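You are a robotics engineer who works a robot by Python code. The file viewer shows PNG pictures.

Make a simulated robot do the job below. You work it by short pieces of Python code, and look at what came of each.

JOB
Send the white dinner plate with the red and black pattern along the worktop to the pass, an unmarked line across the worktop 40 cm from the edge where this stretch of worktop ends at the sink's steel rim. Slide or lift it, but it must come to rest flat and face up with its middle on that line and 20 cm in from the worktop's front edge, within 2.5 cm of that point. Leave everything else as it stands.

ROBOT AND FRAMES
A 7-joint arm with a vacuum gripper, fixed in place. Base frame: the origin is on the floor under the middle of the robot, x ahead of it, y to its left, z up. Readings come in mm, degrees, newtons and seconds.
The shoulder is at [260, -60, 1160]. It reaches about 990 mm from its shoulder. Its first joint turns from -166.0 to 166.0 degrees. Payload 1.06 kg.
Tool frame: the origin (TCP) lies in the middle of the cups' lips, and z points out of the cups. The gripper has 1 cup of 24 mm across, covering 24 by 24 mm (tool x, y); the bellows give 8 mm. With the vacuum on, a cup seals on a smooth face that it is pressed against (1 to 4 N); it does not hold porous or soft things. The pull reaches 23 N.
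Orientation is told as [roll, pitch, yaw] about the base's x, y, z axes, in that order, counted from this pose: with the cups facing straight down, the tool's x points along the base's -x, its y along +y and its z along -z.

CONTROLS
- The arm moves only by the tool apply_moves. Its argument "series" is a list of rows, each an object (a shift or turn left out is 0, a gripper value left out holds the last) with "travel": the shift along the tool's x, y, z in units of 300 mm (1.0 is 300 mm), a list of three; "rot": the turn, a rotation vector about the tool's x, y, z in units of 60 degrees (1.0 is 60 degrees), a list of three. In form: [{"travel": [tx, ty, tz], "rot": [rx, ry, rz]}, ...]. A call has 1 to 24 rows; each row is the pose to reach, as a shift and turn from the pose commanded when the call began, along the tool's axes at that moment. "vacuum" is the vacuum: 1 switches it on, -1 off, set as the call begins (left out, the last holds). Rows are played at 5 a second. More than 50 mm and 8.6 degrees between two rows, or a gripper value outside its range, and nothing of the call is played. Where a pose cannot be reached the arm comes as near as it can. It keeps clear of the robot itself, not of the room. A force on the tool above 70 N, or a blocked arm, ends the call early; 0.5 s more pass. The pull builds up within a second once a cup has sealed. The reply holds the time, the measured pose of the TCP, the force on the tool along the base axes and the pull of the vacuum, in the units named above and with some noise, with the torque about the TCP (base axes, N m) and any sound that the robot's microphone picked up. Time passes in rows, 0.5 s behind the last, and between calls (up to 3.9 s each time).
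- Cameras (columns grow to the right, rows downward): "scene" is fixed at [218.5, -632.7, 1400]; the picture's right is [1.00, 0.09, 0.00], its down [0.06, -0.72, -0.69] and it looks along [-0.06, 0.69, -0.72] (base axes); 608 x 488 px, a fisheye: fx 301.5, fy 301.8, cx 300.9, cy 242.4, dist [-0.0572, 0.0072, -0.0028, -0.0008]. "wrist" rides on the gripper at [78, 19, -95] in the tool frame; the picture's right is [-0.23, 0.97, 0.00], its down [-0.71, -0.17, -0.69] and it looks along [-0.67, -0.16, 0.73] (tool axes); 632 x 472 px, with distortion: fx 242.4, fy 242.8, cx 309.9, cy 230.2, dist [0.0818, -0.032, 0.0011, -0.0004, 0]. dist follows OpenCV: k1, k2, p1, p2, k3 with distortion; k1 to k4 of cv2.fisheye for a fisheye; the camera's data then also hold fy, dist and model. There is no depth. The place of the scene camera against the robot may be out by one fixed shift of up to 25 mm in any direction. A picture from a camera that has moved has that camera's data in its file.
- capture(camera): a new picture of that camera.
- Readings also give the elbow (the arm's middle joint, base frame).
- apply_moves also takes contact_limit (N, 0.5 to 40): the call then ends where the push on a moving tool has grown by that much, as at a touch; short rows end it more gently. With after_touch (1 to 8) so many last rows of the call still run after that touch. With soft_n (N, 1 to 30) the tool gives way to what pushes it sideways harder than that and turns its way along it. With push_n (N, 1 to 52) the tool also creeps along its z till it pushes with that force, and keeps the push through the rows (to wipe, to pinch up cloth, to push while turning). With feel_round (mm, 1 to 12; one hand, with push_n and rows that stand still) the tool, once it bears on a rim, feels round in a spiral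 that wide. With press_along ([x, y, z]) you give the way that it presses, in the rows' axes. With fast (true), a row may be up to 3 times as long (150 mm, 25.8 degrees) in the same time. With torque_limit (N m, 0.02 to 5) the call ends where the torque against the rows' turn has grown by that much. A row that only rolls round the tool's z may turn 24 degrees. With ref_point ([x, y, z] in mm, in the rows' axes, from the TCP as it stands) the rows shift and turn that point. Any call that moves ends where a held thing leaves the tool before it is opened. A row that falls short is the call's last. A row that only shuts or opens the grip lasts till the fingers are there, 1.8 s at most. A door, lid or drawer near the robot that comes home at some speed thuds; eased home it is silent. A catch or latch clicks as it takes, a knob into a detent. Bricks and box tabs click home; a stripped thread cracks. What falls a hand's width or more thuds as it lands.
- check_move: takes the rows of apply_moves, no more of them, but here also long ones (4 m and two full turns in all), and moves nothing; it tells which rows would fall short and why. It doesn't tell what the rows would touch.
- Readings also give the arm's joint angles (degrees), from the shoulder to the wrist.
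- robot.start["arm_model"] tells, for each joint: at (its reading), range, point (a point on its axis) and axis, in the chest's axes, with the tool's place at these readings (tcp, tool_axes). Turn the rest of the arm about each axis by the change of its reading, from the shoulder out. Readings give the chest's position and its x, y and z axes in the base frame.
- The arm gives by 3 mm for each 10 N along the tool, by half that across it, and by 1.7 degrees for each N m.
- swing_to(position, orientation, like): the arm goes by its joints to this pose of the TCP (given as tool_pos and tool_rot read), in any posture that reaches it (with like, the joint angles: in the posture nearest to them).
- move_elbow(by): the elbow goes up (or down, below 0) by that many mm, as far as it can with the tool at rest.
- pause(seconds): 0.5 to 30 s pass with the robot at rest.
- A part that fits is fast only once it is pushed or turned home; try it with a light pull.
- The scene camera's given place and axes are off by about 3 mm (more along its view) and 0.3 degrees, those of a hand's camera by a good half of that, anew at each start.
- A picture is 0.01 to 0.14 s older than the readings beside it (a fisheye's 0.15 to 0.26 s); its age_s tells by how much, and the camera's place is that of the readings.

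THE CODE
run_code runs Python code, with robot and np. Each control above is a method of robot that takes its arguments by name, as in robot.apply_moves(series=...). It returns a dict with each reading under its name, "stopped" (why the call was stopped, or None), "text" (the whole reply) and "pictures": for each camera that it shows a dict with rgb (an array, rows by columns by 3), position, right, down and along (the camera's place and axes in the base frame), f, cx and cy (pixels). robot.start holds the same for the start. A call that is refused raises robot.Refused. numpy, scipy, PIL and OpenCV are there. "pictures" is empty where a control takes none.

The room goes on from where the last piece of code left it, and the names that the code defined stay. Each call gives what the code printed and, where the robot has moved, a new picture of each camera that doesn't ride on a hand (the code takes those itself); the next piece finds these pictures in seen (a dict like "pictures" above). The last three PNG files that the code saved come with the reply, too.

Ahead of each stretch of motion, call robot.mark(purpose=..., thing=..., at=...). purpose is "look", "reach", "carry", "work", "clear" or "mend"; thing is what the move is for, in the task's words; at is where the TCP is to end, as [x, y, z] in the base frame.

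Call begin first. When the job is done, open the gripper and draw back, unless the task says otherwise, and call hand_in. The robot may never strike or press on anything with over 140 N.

Request:
begin()

```text
The code runs in /workdir/runs/start0.
time: 0.0
tool_pos: [450.9, -381.2, 1124.0]
tool_rot: [0.0, 0.1, 0.0]
force: [0.2, 0.2, 1.2]
wrist_torque: [-0.01, 0.02, -0.01]
pull: 0.1
joint angles: [48.1, 7.0, -0.8, 130.3, 0.1, 42.7, -49.0]
elbow: [316.5, -124.9, 1566.3]
chest position: [260.1, -0.1, 1159.0]
chest axes: [[1.0, 0.0002, -0.0009], [-0.0002, 1.0, 0.0007], [0.0009, -0.0007, 1.0]]
at 0 s; pictures: scene
```

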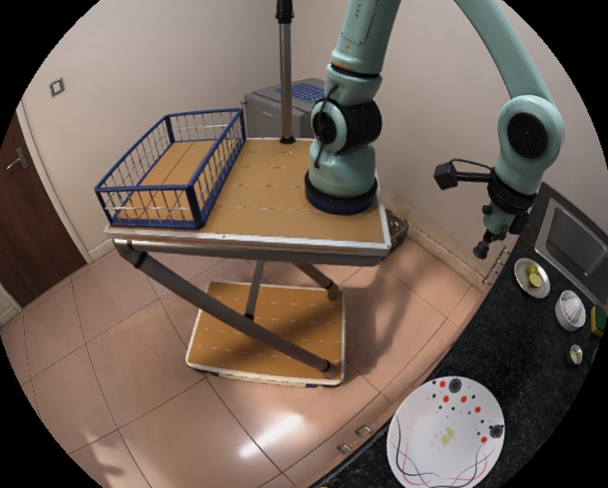

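```python
from PIL import Image
import cv2
print({k:(v if k!='pictures' else None) for k,v in robot.start.items()})
def meta(p): return {k:v for k,v in p.items() if k!='rgb'}
print(meta(robot.start['pictures']['scene']))
w=robot.capture(camera='wrist'); print(w.keys()); 
wp=w['pictures']['wrist']; print(meta(wp))
Image.fromarray(wp['rgb']).resize((1264,944),Image.LANCZOS).save('w0.png')
sp=robot.start['pictures']['scene']
Image.fromarray(sp['rgb']).resize((1824,1464),Image.LANCZOS).save('s0.png')
```

```text
{'stopped': None, 'text': 'time: 0.0\ntool_pos: [450.9, -381.2, 1124.0]\ntool_rot: [0.0, 0.1, 0.0]\nforce: [0.2, 0.2, 1.2]\nwrist_torque: [-0.01, 0.02, -0.01]\npull: 0.1\njoint angles: [48.1, 7.0, -0.8, 130.3, 0.1, 42.7, -49.0]\nelbow: [316.5, -124.9, 1566.3]\nchest position: [260.1, -0.1, 1159.0]\nchest axes: [[1.0, 0.0002, -0.0009], [-0.0002, 1.0, 0.0007], [0.0009, -0.0007, 1.0]]', 'time': 0.0, 'tool_pos': [450.9, -381.2, 1124.0], 'tool_rot': [0.0, 0.1, 0.0], 'force': [0.2, 0.2, 1.2], 'wrist_torque': [-0.01, 0.02, -0.01], 'pull': 0.1, 'joint angles': [48.1, 7.0, -0.8, 130.3, 0.1, 42.7, -49.0], 'elbow': [316.5, -124.9, 1566.3], 'chest position': [260.1, -0.1, 1159.0], 'chest axes': [[1.0, 0.0002, -0.0009], [-0.0002, 1.0, 0.0007], [0.0009, -0.0007, 1.0]], 'pictures': None, 'arm_model': {'at': [48.07, 6.96, -0.83, 130.32, 0.15, 42.72, -49.01], 'range': [[-164.0, 164.0], [-84.0, 118.0], [-147.0, 147.0], [2.0, 147.0], [-164.0, 164.0], [-115.0, 115.0], [-172.0, 172.0]], 'point': [[-0.9, -59.3, -149.4], [-1.0, -59.2, 0.6], [8.9, -70.3, 123.7], [57.9, -125.8, 406.3], [129.3, -207.7, 347.0], [189.0, -380.2, 164.0], [189.1, -380.2, 94.0]], 'axis': [[0.0009, -0.0007, -1.0], [0.7439, 0.6683, 0.0002], [0.0801, -0.0894, 0.9928], [0.7534, 0.6575, -0.0015], [0.4457, -0.5125, -0.734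], [0.7547, 0.6561, 0.0002], [0.0009, -0.0007, -1.0]], 'slides': [False, False, False, False, False, False, False], 'tcp': [189.2, -380.3, -34.0], 'tool_axes': [[-1.0, -0.0003, -0.0009], [-0.0003, 1.0, -0.0007], [0.0009, -0.0007, -1.0]]}}
{'position': array([ 218.5, -632.7, 1400. ]), 'right': array([0.9964, 0.0851, 0.    ]), 'down': array([ 0.0612, -0.7172, -0.6941]), 'along': array([-0.059 ,  0.6916, -0.7198]), 'f': 301.5, 'cx': 300.9, 'cy': 242.4, 'fy': 301.8, 'dist': array([-0.0572,  0.0072, -0.0028, -0.0008]), 'model': 'fisheye', 'age_s': 0.221}
dict_keys(['stopped', 'text', 'taken', 'pictures'])
{'position': array([ 373.5, -363.5, 1219.5]), 'right': array([ 0.234 ,  0.9723, -0.0012]), 'down': array([ 0.7096, -0.17  ,  0.6838]), 'along': array([ 0.6646, -0.1608, -0.7297]), 'f': 242.4, 'cx': 309.9, 'cy': 230.2, 'fy': 242.8, 'dist': array([ 0.0818, -0.032 ,  0.0011, -0.0004,  0.    ]), 'model': 'radial', 'age_s': 0.021}
at 0 s; pictures: w0.png, s0.png
```

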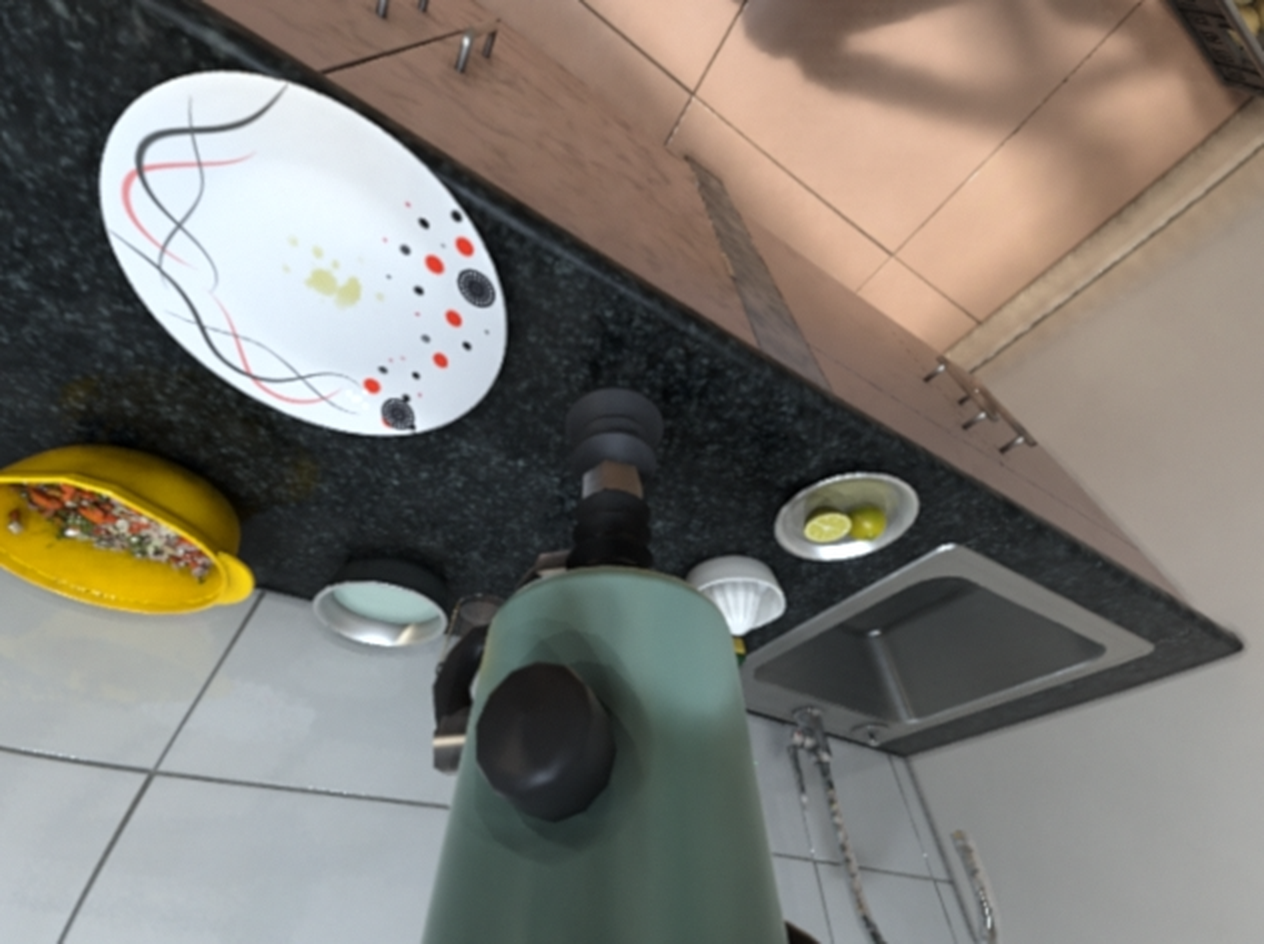

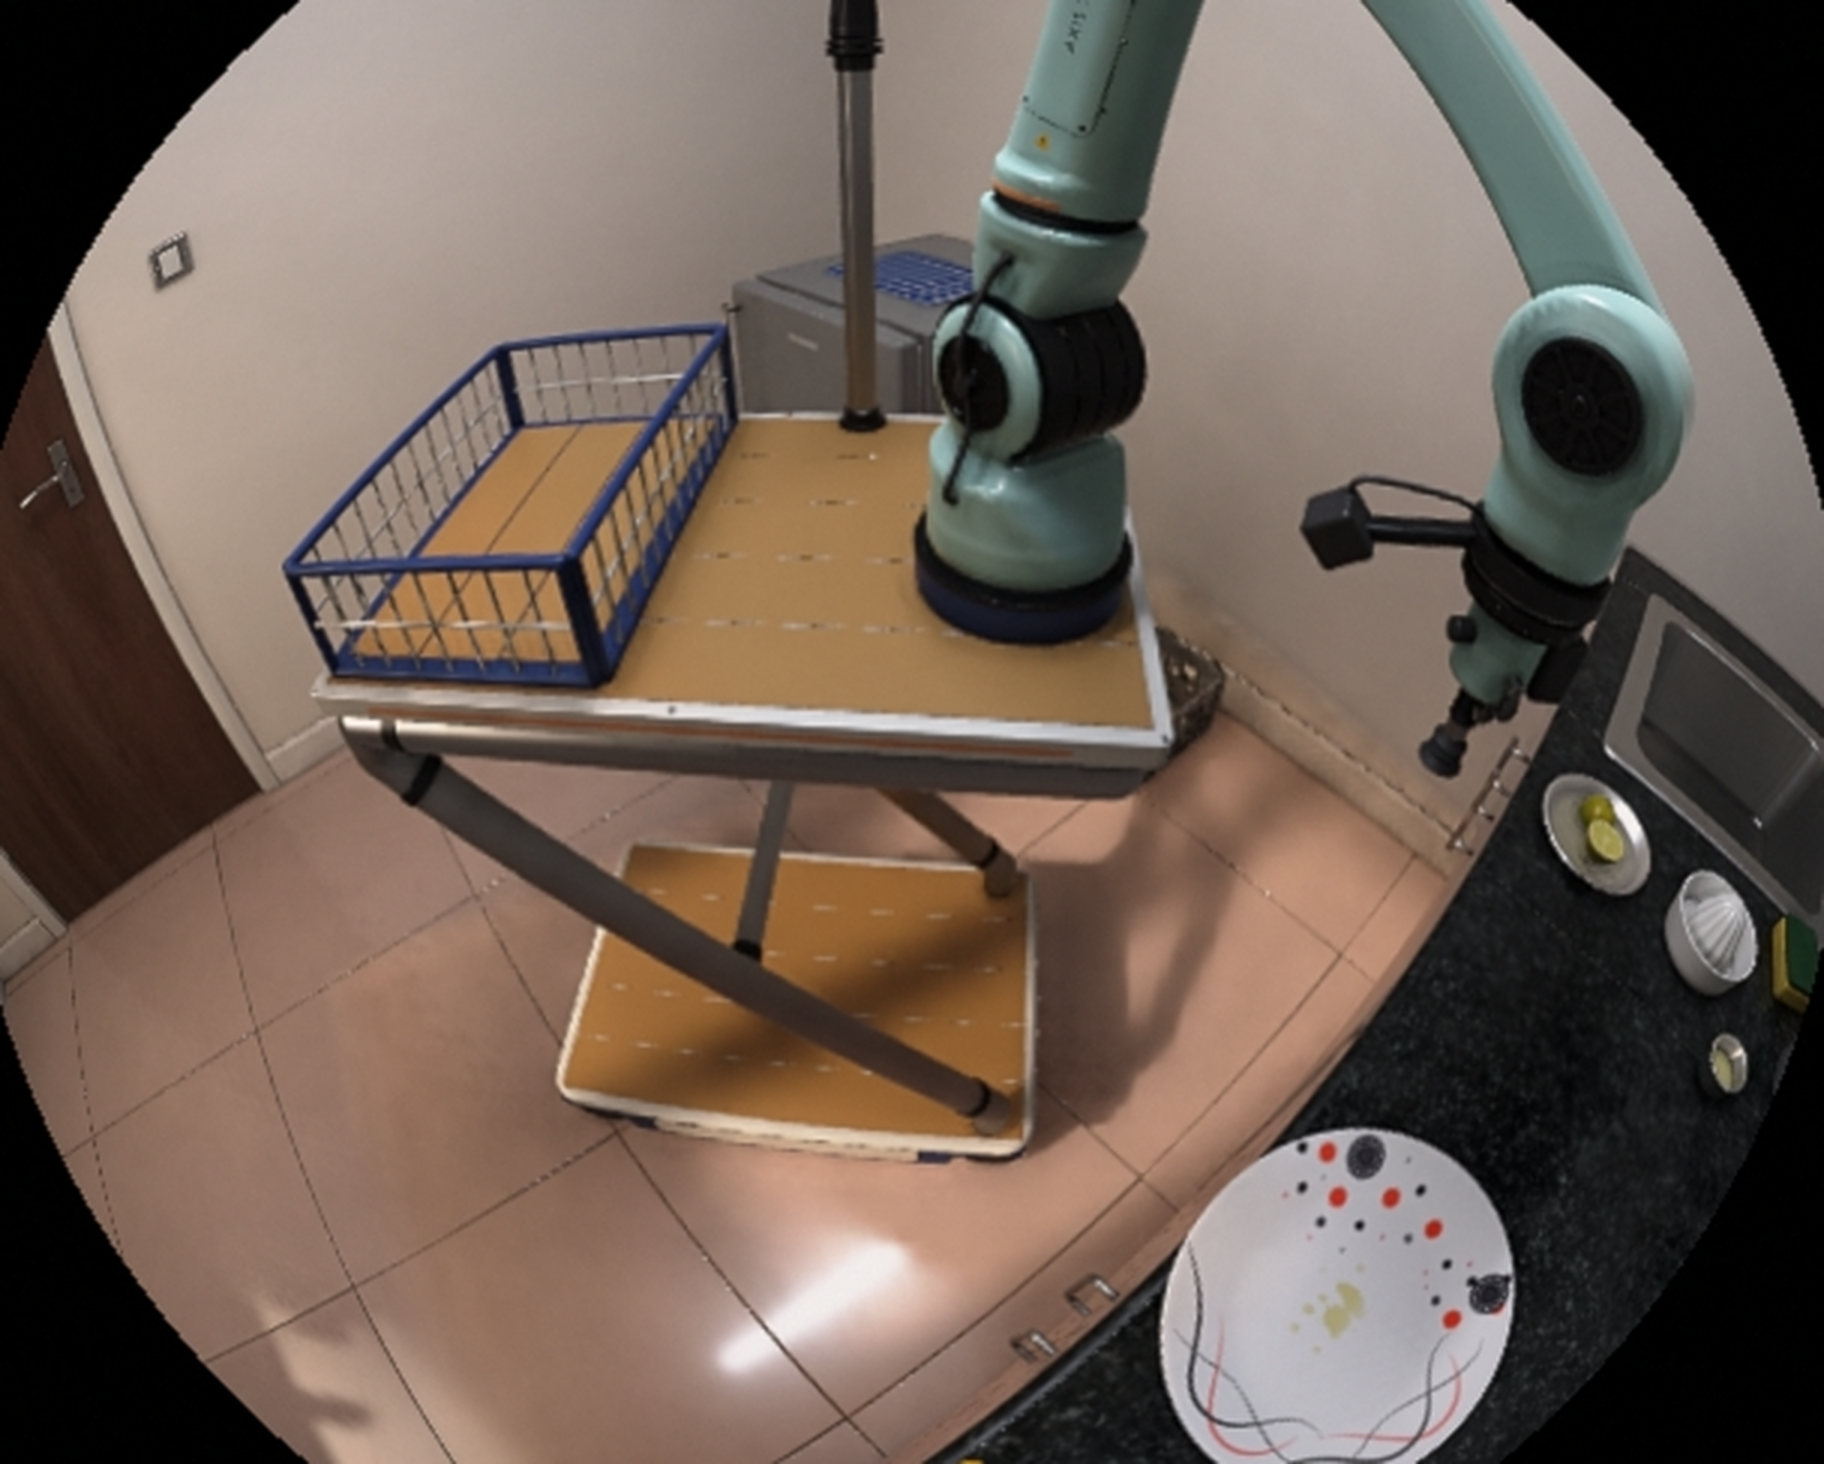

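```python
def K(p): return np.array([[p['f'],0,p['cx']],[0,p.get('fy',p['f']),p['cy']],[0,0,1.]])
def Rm(p): 
    R=np.array([p['right'],p['down'],p['along']],float).T
    u,s,vt=np.linalg.svd(R); return u@vt
def rays(p,uv):
    uv=np.asarray(uv,float).reshape(-1,1,2)
    if p['model']=='fisheye':
        x=(uv[:,0,0]-p['cx'])/p['f']; y=(uv[:,0,1]-p['cy'])/p['fy']
        rd=np.hypot(x,y); th=rd.copy(); k=p['dist']
        for i in range(30):
            fth=th*(1+k[0]*th**2+k[1]*th**4+k[2]*th**6+k[3]*th**8)-rd
            d=1+3*k[0]*th**2+5*k[1]*th**4+7*k[2]*th**6+9*k[3]*th**8
            th-=fth/d
        v=np.c_[np.sin(th)*x/rd,np.sin(th)*y/rd,np.cos(th)]
    else:
        n=cv2.undistortPointsIter(uv,K(p),np.array(p['dist'],float),None,None,(3,100,1e-10)).reshape(-1,2)
        v=np.c_[n,np.ones(len(n))]; v/=np.linalg.norm(v,axis=1)[:,None]
    return v@Rm(p).T
def proj(p,P,shift=0):
    P=np.asarray(P,float).reshape(-1,3)
    c=(P-p['position']-shift)@Rm(p)
    if p['model']=='fisheye':
        r=np.hypot(c[:,0],c[:,1]); th=np.arctan2(r,c[:,2]); k=p['dist']
        rd=th*(1+k[0]*th**2+k[1]*th**4+k[2]*th**6+k[3]*th**8)
        return np.c_[p['cx']+p['f']*rd*c[:,0]/r,p['cy']+p['fy']*rd*c[:,1]/r]
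    else:
        return cv2.projectPoints(c,np.zeros(3),np.zeros(3),K(p),np.array(p['dist'],float))[0].reshape(-1,2)
def onz(p,uv,z,shift=0):
    r=rays(p,uv); o=p['position']+shift
    return o+r*((z-o[2])/r[:,2])[:,None]
def tri(ps,uvs,shifts=None):
    A=np.zeros((3,3));b=np.zeros(3);L=[]
    for i,(p,uv) in enumerate(zip(ps,uvs)):
        r=rays(p,uv)[0]; o=p['position']+(0 if shifts is None else shifts[i]); M=np.eye(3)-np.outer(r,r); A+=M;b+=M@o;L.append((M,o))
    X=np.linalg.solve(A,b)
    return X,[float(np.linalg.norm(M@(X-o))) for M,o in L]
def crop(p,x0,y0,x1,y1,s,name,gamma=1,step=10):
    im=p['rgb'][y0:y1,x0:x1]
    im=(255*(im/255.)**gamma).astype(np.uint8)
    im=cv2.resize(im,None,fx=s,fy=s,interpolation=cv2.INTER_CUBIC)
    for x in range((x0//step+1)*step,x1,step):
        X=int((x-x0+.5)*s); cv2.line(im,(X,0),(X,8),(0,255,255),1); cv2.putText(im,str(x),(X-12,20),0,.38,(0,255,255),1)
    for y in range((y0//step+1)*step,y1,step):
        Y=int((y-y0+.5)*s); cv2.line(im,(0,Y),(8,Y),(0,255,255),1); cv2.putText(im,str(y),(10,Y+4),0,.38,(0,255,255),1)
    Image.fromarray(im).save(name)
# average several frames to lower the grain
def avg(cam,n=6):
    L=[robot.capture(camera=cam)['pictures'][cam] for i in range(n)]
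    p=dict(L[-1]); p['rgb']=np.mean([l['rgb'] for l in L],0).round().astype(np.uint8); return p
S0=avg('scene'); W0=avg('wrist')
print(meta(S0),meta(W0))
crop(S0,375,365,520,488,8,'a.png')
crop(W0,40,25,270,230,5,'b.png')
crop(S0,460,170,608,380,6,'c.png',gamma=.7)
```

```text
{'position': array([ 218.5, -632.7, 1400. ]), 'right': array([0.9964, 0.0851, 0.    ]), 'down': array([ 0.0612, -0.7172, -0.6941]), 'along': array([-0.059 ,  0.6916, -0.7198]), 'f': 301.5, 'cx': 300.9, 'cy': 242.4, 'fy': 301.8, 'dist': array([-0.0572,  0.0072, -0.0028, -0.0008]), 'model': 'fisheye', 'age_s': 0.221} {'position': array([ 373.5, -363.5, 1219.5]), 'right': array([ 0.234 ,  0.9723, -0.0012]), 'down': array([ 0.7096, -0.17  ,  0.6838]), 'along': array([ 0.6646, -0.1608, -0.7297]), 'f': 242.4, 'cx': 309.9, 'cy': 230.2, 'fy': 242.8, 'dist': array([ 0.0818, -0.032 ,  0.0011, -0.0004,  0.    ]), 'model': 'radial', 'age_s': 0.021}
at 0 s; pictures: a.png, b.png, c.png
```

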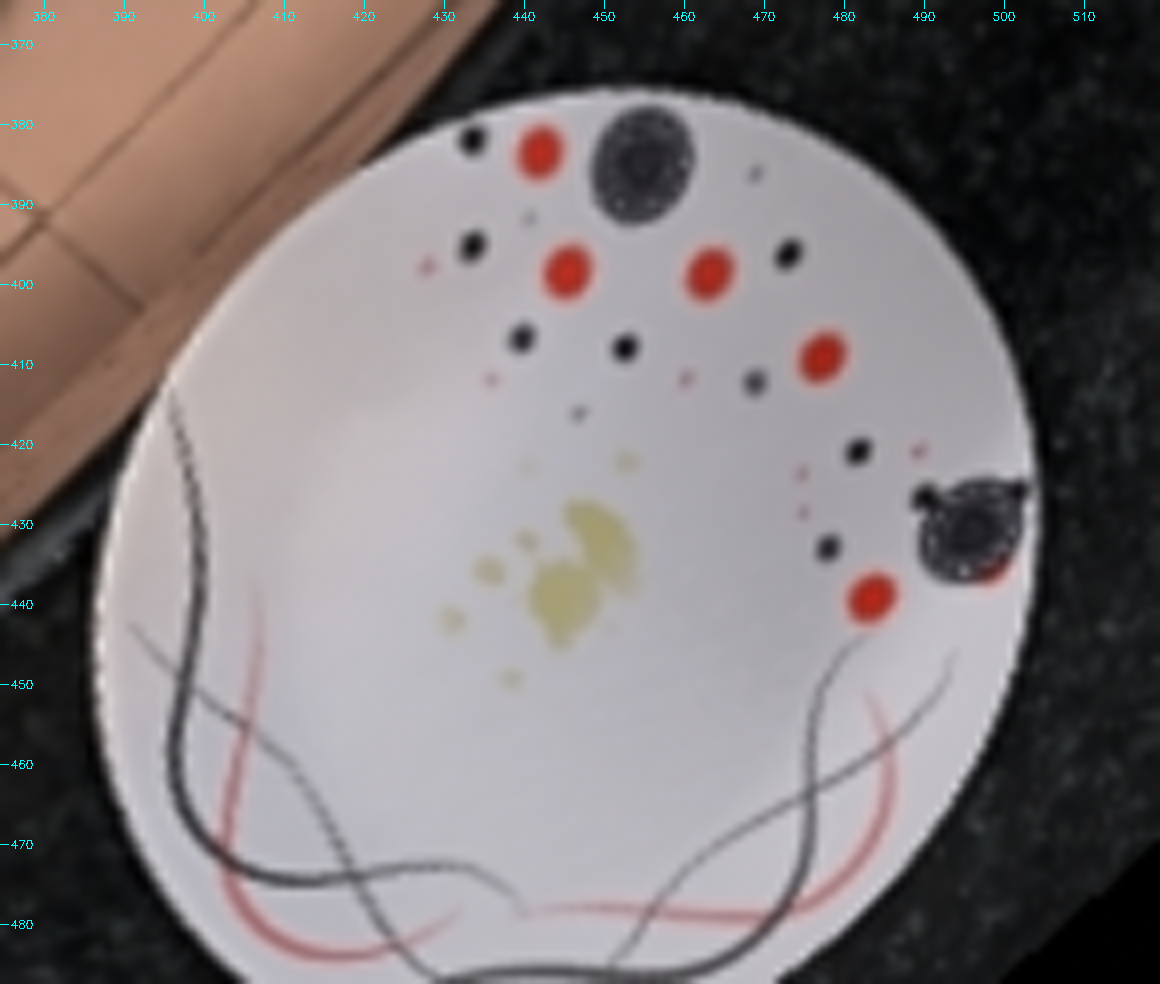

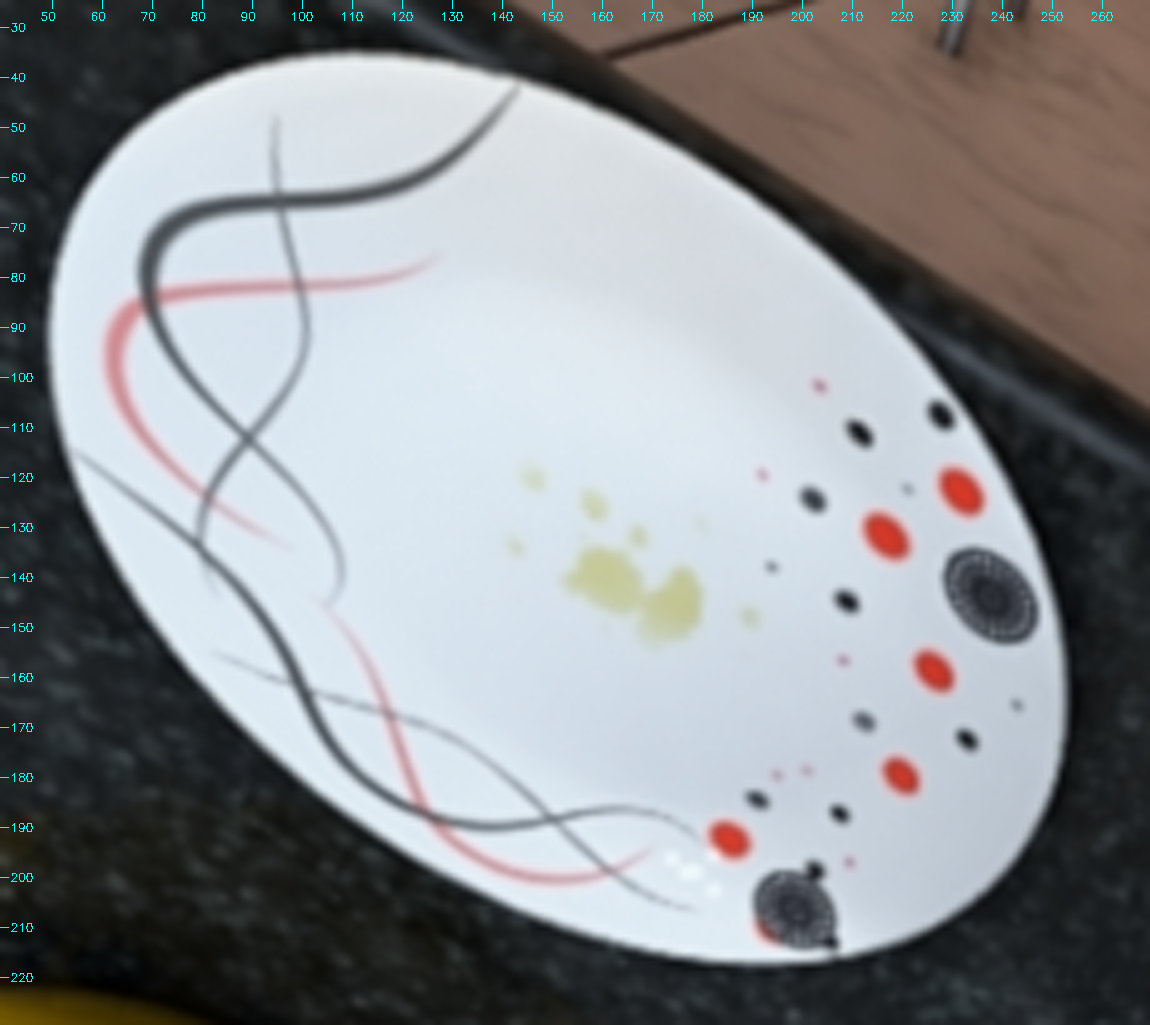

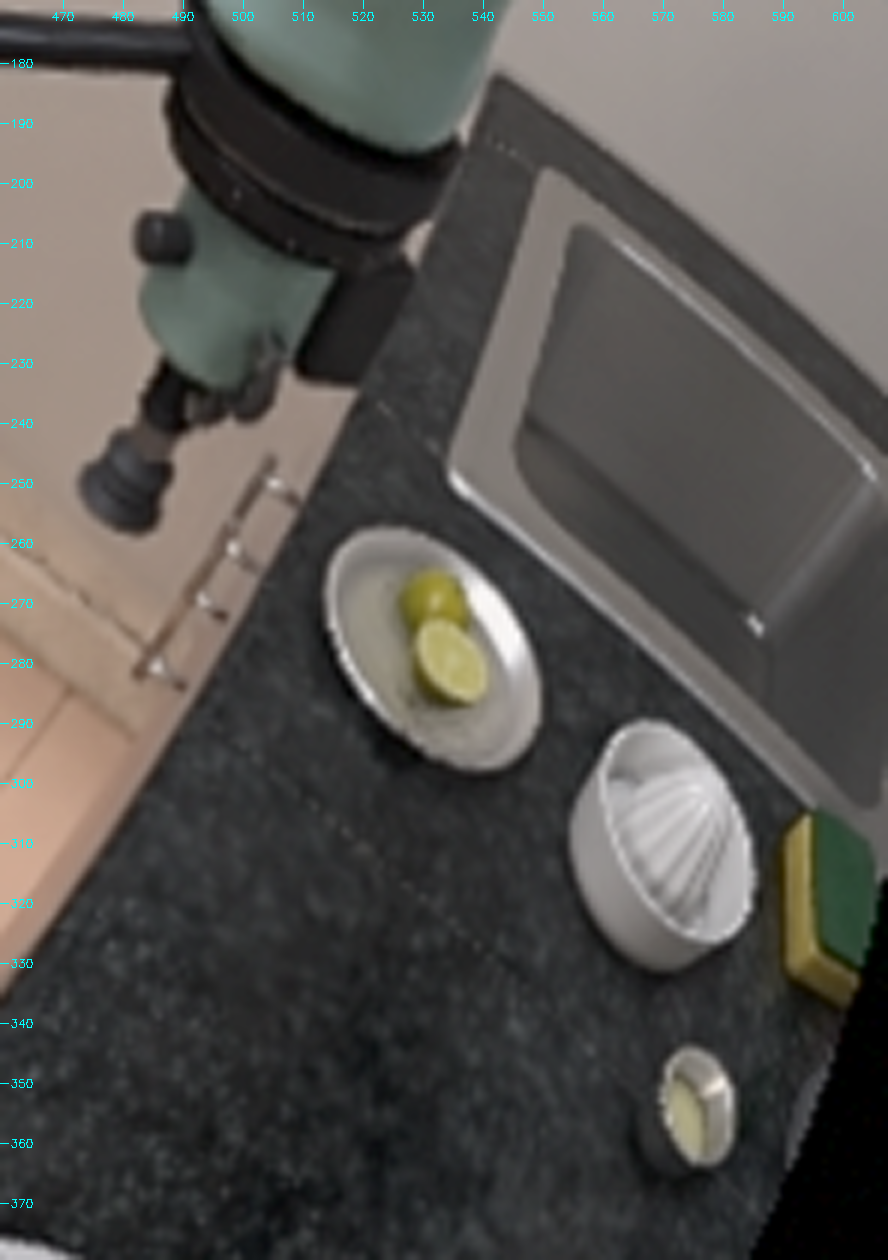

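```python
A=lambda X,Y:(375+X/8-.5,365+Y/8-.5)
B=lambda X,Y:(40+X/5-.5,25+Y/5-.5)
C=lambda X,Y:(460+X/6-.5,170+Y/6-.5)
M={'r1':((540,153),(961,491)),'r2':((567,272),(886,536)),'r3':((709,274),(934,671)),'r4':((822,357),(901,776)),'r5':((872,598),(730,839)),
'b1':((473,140),(941,414)),'b2':((473,246),(860,433)),'b3':((522,338),(813,499)),'b4':((625,347),(847,601)),'b5':((789,254),(967,739)),'g':((755,382),(864,721)),
'b6':((859,451),(840,813)),'b7':((828,548),(757,799)),'B1':((642,165),(991,595)),'B2':((971,530),(794,909)),
's1':((489,571),(594,505)),'s2':((453,620),(533,477)),'s3':((513,679),(516,546)),'s4':((627,461),(751,617)),'s5':((527,541),(638,537)),
'x1':((188,691),(280,201)),'x2':((243,724),(299,285)),'x3':((226,860),(149,299)),'x4':((354,877),(248,438)),'x5':((810,795),(553,819)),'x6':((887,744),(609,870))}
MM={k:(A(*a),B(*b)) for k,(a,b) in M.items()}
for k,(a,b) in MM.items():
    X,e=tri([S0,W0],[a,b]); print(k,X.round(1),np.round(e,1))
print(proj(S0,[450.9,-381.2,1124.0]), proj(W0,[450.9,-381.2,1124.0]), proj(S0,W0['position']))
crop(W0,335,200,632,400,5,'a.png',gamma=.7)
crop(S0,420,140,560,280,8,'b.png',gamma=.6)
crop(W0,200,170,400,350,6,'c.png',gamma=.6)
```

```text
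r1 [ 460.8 -485.2  902.9] [0.2 0.2]
r2 [ 469.7 -513.3  893.3] [0.3 0.3]
r3 [ 507.4 -518.9  894. ] [0.9 0.9]
r4 [ 537.4 -545.2  893.3] [1.4 1.4]
r5 [ 548.7 -610.9  890.1] [1.9 1.9]
b1 [ 443.2 -481.   904.7] [0. 0.]
b2 [ 444.5 -505.2  897. ] [0. 0.]
b3 [ 457.9 -527.9  890.8] [0.3 0.3]
b4 [ 484.4 -533.6  891. ] [0.7 0.7]
b5 [ 528.  -517.9  897.9] [1.4 1.4]
g [ 519.1 -548.   890.9] [1.3 1.3]
b6 [ 546.9 -571.5  891.2] [1.8 1.8]
b7 [ 537.4 -594.8  889.2] [1.7 1.7]
B1 [ 487.9 -490.5  901.3] [0.8 0.8]
B2 [ 573.6 -600.4  898.8] [2.3 2.3]
s1 [ 447.8 -584.4  889.1] [0.3 0.3]
s2 [ 438.7 -595.1  888.6] [0.5 0.5]
s3 [ 453.3 -612.   888.1] [0.8 0.8]
s4 [ 483.4 -562.3  889.9] [0.8 0.8]
s5 [ 457.3 -578.4  889.5] [0.4 0.4]
x1 [ 375.6 -605.1  893.4] [0.3 0.3]
x2 [ 389.3 -614.5  892.1] [0.5 0.5]
x3 [ 384.4 -646.6  896.2] [0.1 0.1]
x4 [ 415.3 -655.2  890.1] [0.4 0.4]
x5 [ 529.7 -658.8  890.3] [1.7 1.7]
x6 [ 548.5 -650.8  895.1] [2.1 2.1]
[[481.92661878 260.61697872]] [[311.88129749 215.76692134]] [[454.80571865 191.75590885]]
at 0 s; pictures: a.png, b.png, c.png
```

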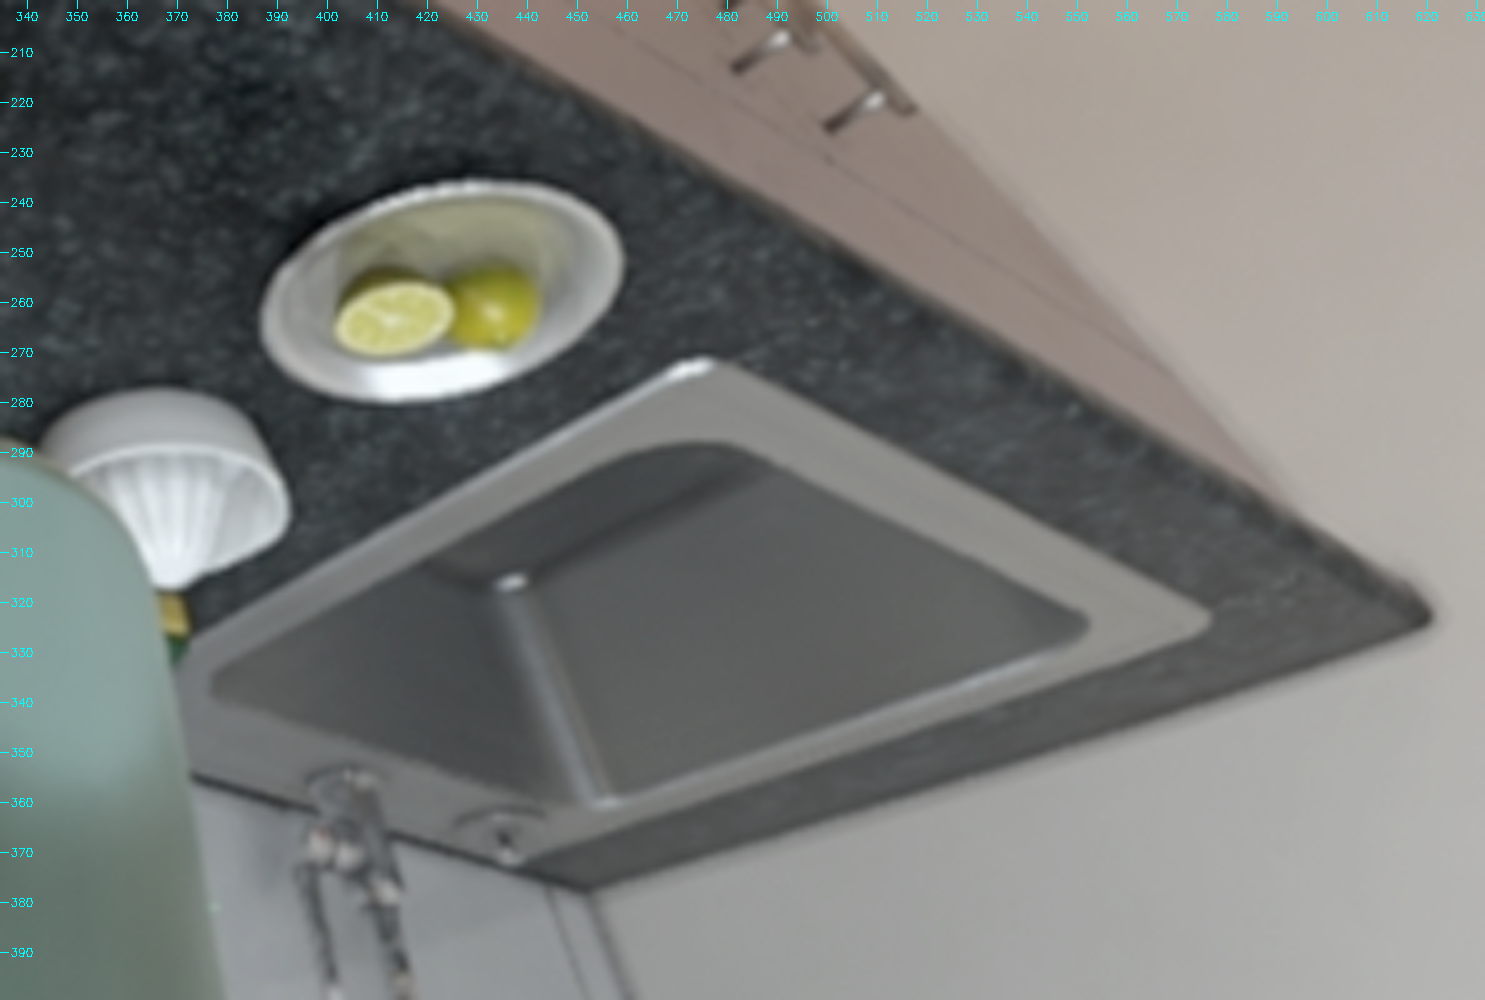

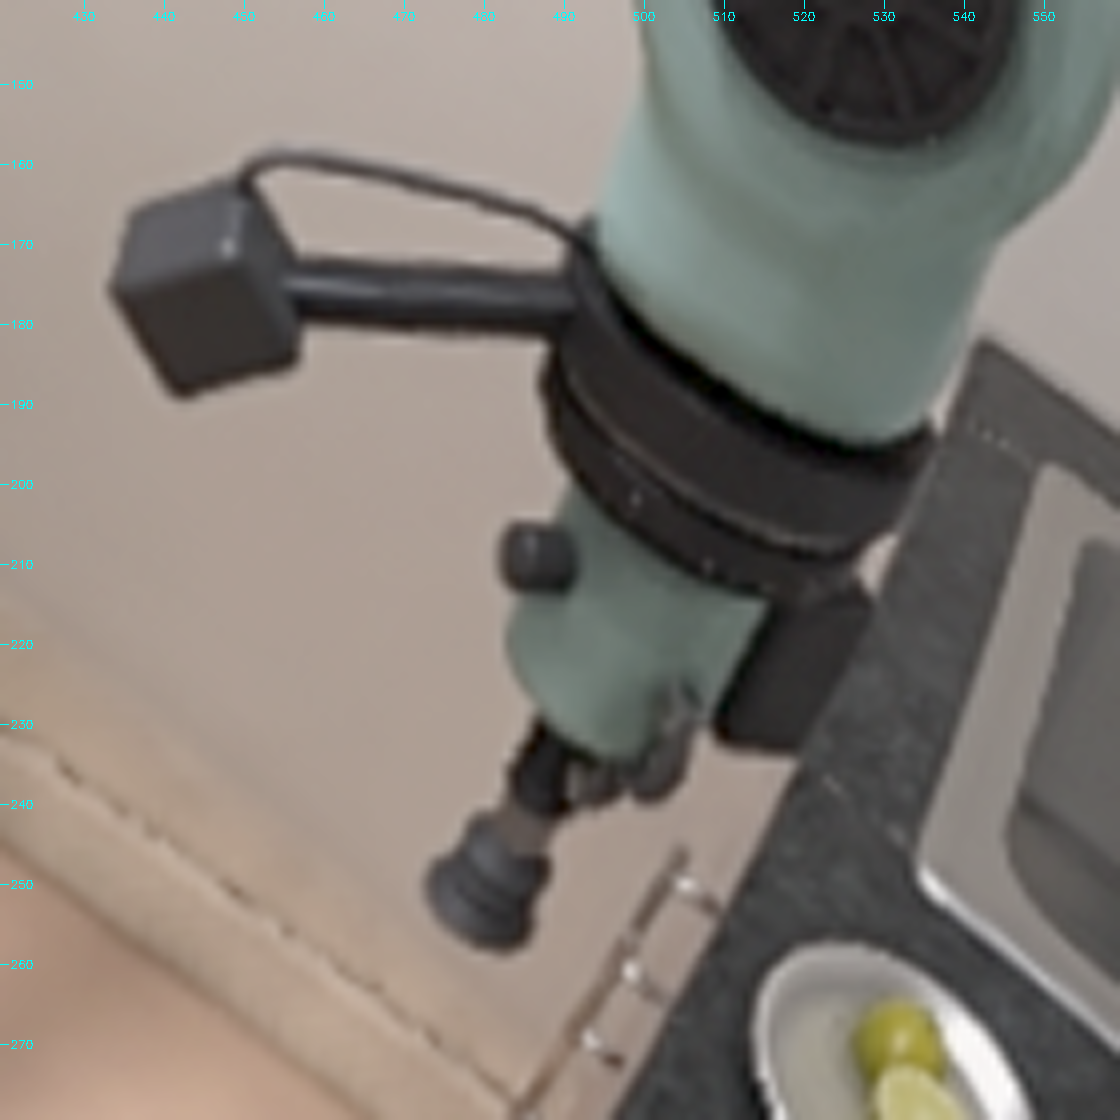

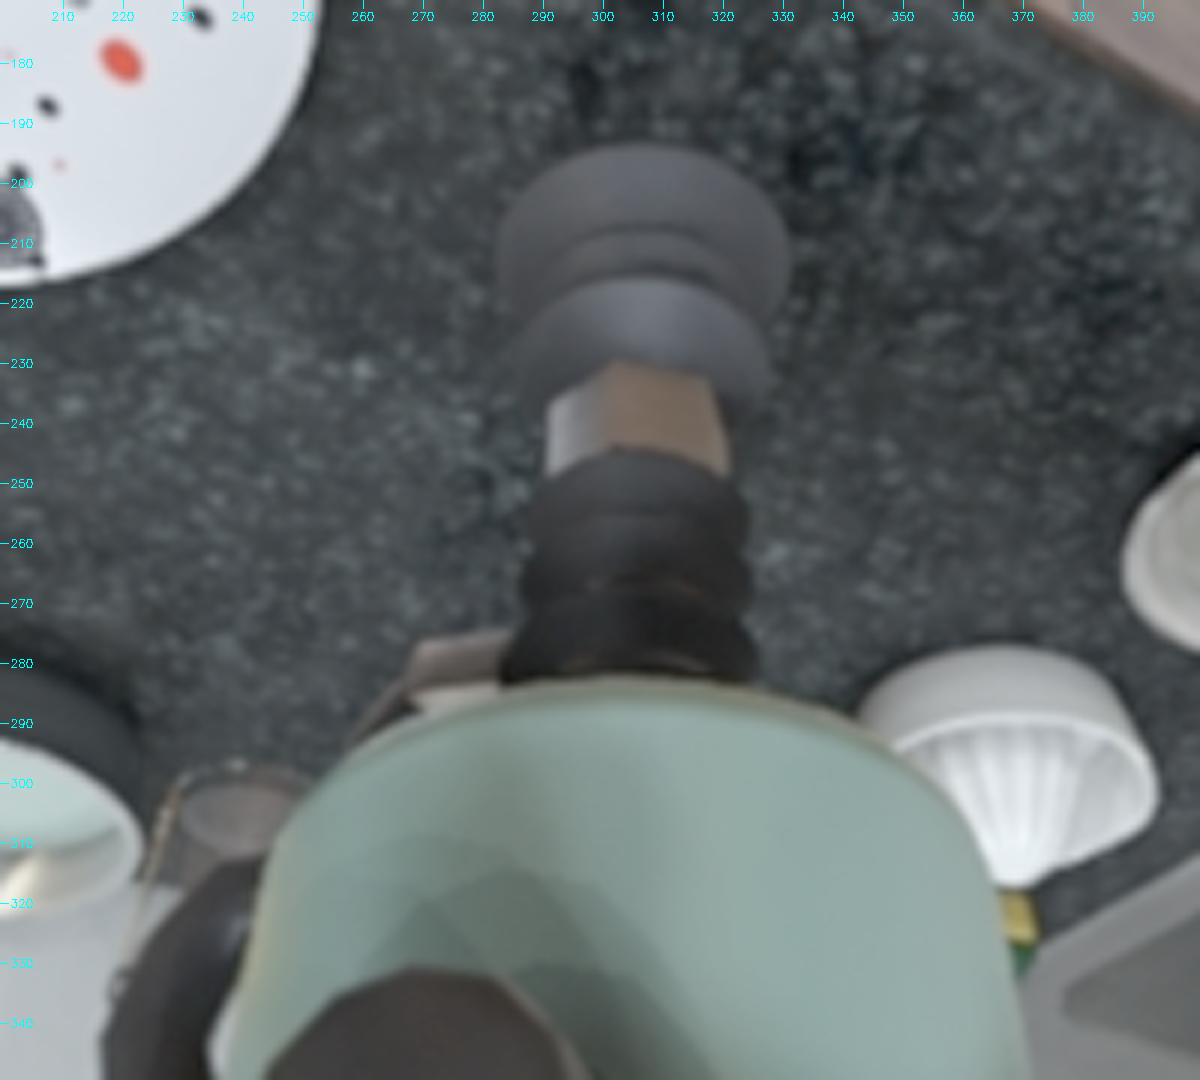

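```python
from scipy.optimize import least_squares
from scipy.spatial.transform import Rotation as Rot
R0=np.diag([-1.,1,-1])
def toolR(rot): return Rot.from_euler('xyz',rot,degrees=True).as_matrix()@R0
def adj(p,dp,dr):  # dp, dr in camera axes
    R=Rm(p); q=dict(p); q['position']=p['position']+R@dp
    R2=R@Rot.from_rotvec(np.radians(dr)).as_matrix(); q['right'],q['down'],q['along']=R2.T; return q
D=lambda X,Y:(335+X/5-.5,200+Y/5-.5)
obs={k:{'S0':a,'W0':b} for k,(a,b) in MM.items()}
obs['lime']={'S0':C(450,660),'W0':D(394,318)}
obs['lime2']={'S0':C(434,602),'W0':D(493,308)}
obs['sinkA']={'S0':C(452,482),'W0':D(706,360)}
obs['sinkB']={'S0':C(547,168),'W0':D(1210,620)}
obs['corner']={'S0':C(499,73),'W0':D(1433,617)}
sig={'lime2':1.,'sinkA':1.5,'sinkB':1.5,'corner':1.5,'lime':.7}
cams={'S0':S0,'W0':W0}
TCP0=np.array([450.9,-381.2,1124.0])
fixed=[('S0',TCP0,(479.6,252.3),1.0),('W0',TCP0,(306.7,212.0),1.0)]
def bundle(verbose=True):
    keys=list(obs)
    X0=[tri([cams[c] for c in obs[k]],list(obs[k].values()))[0] for k in keys]
    def mk(x): return {c:(adj(p,x[0:3],x[3:6]) if c[0]=='S' else adj(p,x[6:9],x[9:12])) for c,p in cams.items()}
    def res(x):
        cc=mk(x); r=[x[0:3]/13,x[3:6]/.3,x[6:9]/1.8,x[9:12]/.2]
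        P=x[12:].reshape(-1,3)
        for c in cc:
            idx=[i for i,k in enumerate(keys) if c in obs[k]]
            if idx:
                e=proj(cc[c],P[idx])-np.array([obs[keys[i]][c] for i in idx])
                r.append((e/np.array([sig.get(keys[i],.4) for i in idx])[:,None]).ravel())
        for c,X,uv,s in fixed: r.append((proj(cc[c],X)[0]-uv)/s)
        return np.concatenate(r)
    s=least_squares(res,np.r_[np.zeros(12),np.ravel(X0)])
    cov=np.linalg.inv(s.jac.T@s.jac); sd=np.sqrt(np.diag(cov))
    cc=mk(s.x); P=dict(zip(keys,s.x[12:].reshape(-1,3)))
    if verbose:
        print('cost',s.cost,len(s.fun)-len(s.x),s.x[:12].round(2),sd[:12].round(2)); print('scene shift',cc['S0']['position']-S0['position'])
        for i,k in enumerate(keys): print(k,P[k].round(1),sd[12+3*i:15+3*i].round(1))
    return cc,P,s
cc,P,s=bundle()
def top(p,z,x0,x1,y0,y1,res=1.,gamma=.7):
    xs=np.arange(x0,x1,res); ys=np.arange(y1,y0,-res); X,Y=np.meshgrid(xs,ys)
    Pts=np.c_[X.ravel(),Y.ravel(),np.full(X.size,z)]
    c=(Pts-p['position'])@Rm(p)
    if p['model']=='fisheye': uv=proj(p,Pts)
    else:
        x=c[:,0]/c[:,2];y=c[:,1]/c[:,2];r2=x*x+y*y;k1,k2,p1,p2,k3=p['dist']
        d=1+k1*r2+k2*r2*r2
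        uv=np.c_[p['cx']+p['f']*(x*d+2*p1*x*y+p2*(r2+2*x*x)),p['cy']+p['fy']*(y*d+p1*(r2+2*y*y)+2*p2*x*y)]
        uv[(c[:,2]<=0)|(r2>3.2)]=-10
    uv=uv.reshape(X.shape+(2,)).astype(np.float32)
    im=cv2.remap(p['rgb'],uv[...,0],uv[...,1],cv2.INTER_CUBIC)
    im=(255*(im/255.)**gamma).astype(np.uint8)
    for x in range(int(np.ceil(x0/100))*100,x1,100):
        i=int((x-x0)/res); cv2.line(im,(i,0),(i,12),(0,255,255),1); cv2.putText(im,str(x),(i+2,24),0,.45,(0,255,255),1)
        for y in range(int(np.ceil(y0/100))*100,y1,100):
            j=int((y1-y)/res); cv2.drawMarker(im,(i,j),(0,255,255),0,6,1)
    for y in range(int(np.ceil(y0/100))*100,y1,100):
        j=int((y1-y)/res); cv2.putText(im,str(y),(2,j+4),0,.45,(0,255,255),1)
    return im
Image.fromarray(top(cc['S0'],885,200,1500,-1000,300)).save('a.png')
Image.fromarray(top(cc['W0'],885,200,1500,-1000,300)).save('b.png')
```

```text
cost 4.8288251823369945 35 [-4.000e-01  1.091e+01 -6.140e+00  5.000e-02 -1.000e-02  1.700e-01
  2.310e+00  1.610e+00  4.800e-01 -1.100e-01  7.000e-02 -4.000e-02] [4.68 2.14 7.36 0.22 0.22 0.2  0.6  0.63 1.66 0.18 0.18 0.17]
scene shift [  0.62857069 -12.10650754  -3.14729431]
r1 [ 469.8 -492.   880.8] [2.  2.6 6.5]
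r2 [ 478.8 -521.4  871.7] [2.2 3.1 6.8]
r3 [ 518.6 -527.2  872.2] [2.9 3.3 6.8]
r4 [ 549.7 -554.7  872.2] [3.5 3.8 6.8]
r5 [ 560.2 -622.8  871.1] [3.8 5.3 6.9]
b1 [ 451.  -487.5  882.9] [1.7 2.5 6.5]
b2 [ 452.2 -512.9  875.7] [1.8 3.  6.7]
b3 [ 466.  -536.7  870. ] [2.  3.5 6.8]
b4 [ 494.  -542.6  869.9] [2.5 3.6 6.8]
b5 [ 540.3 -526.2  876.1] [3.3 3.2 6.7]
g [ 530.3 -557.6  870. ] [3.2 3.9 6.9]
b6 [ 559. -582.  871.] [3.8 4.4 6.9]
b7 [ 548.7 -606.2  869.7] [3.6 4.9 6.9]
B1 [ 498.3 -497.5  879. ] [2.5 2.7 6.6]
B2 [ 586.5 -612.   879.7] [4.3 5.  6.7]
s1 [ 454.7 -595.3  870.3] [1.9 4.7 6.9]
s2 [ 445.  -606.3  870.3] [1.8 4.9 7. ]
s3 [ 460.1 -623.7  870.1] [2.  5.3 7. ]
s4 [ 492.4 -572.4  869.9] [2.5 4.2 6.9]
s5 [ 464.8 -589.1  870.4] [2.1 4.5 6.9]
x1 [ 378.6 -616.   876.9] [1.5 5.1 6.9]
x2 [ 393.5 -626.2  875.1] [1.5 5.4 6.9]
x3 [ 387.9 -659.   880.5] [1.5 6.1 6.9]
x4 [ 420.1 -668.   873.9] [1.7 6.3 7. ]
x5 [ 539.5 -672.2  872.8] [3.5 6.3 7. ]
x6 [ 559.2 -663.9  877.5] [3.9 6.1 6.9]
lime [ 820.9 -244.1  889.4] [11.7  4.4  8.8]
lime2 [ 841.9 -198.7  875.8] [15.7  7.  11.8]
sinkA [947.8 -82.1 843.3] [31.1 17.4 21.3]
sinkB [1269.   247.4  853.2] [70.2 50.4 30.6]
corner [1345.3  417.4  834.2] [91.6 76.3 38.5]
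at 0 s; pictures: a.png, b.png
```

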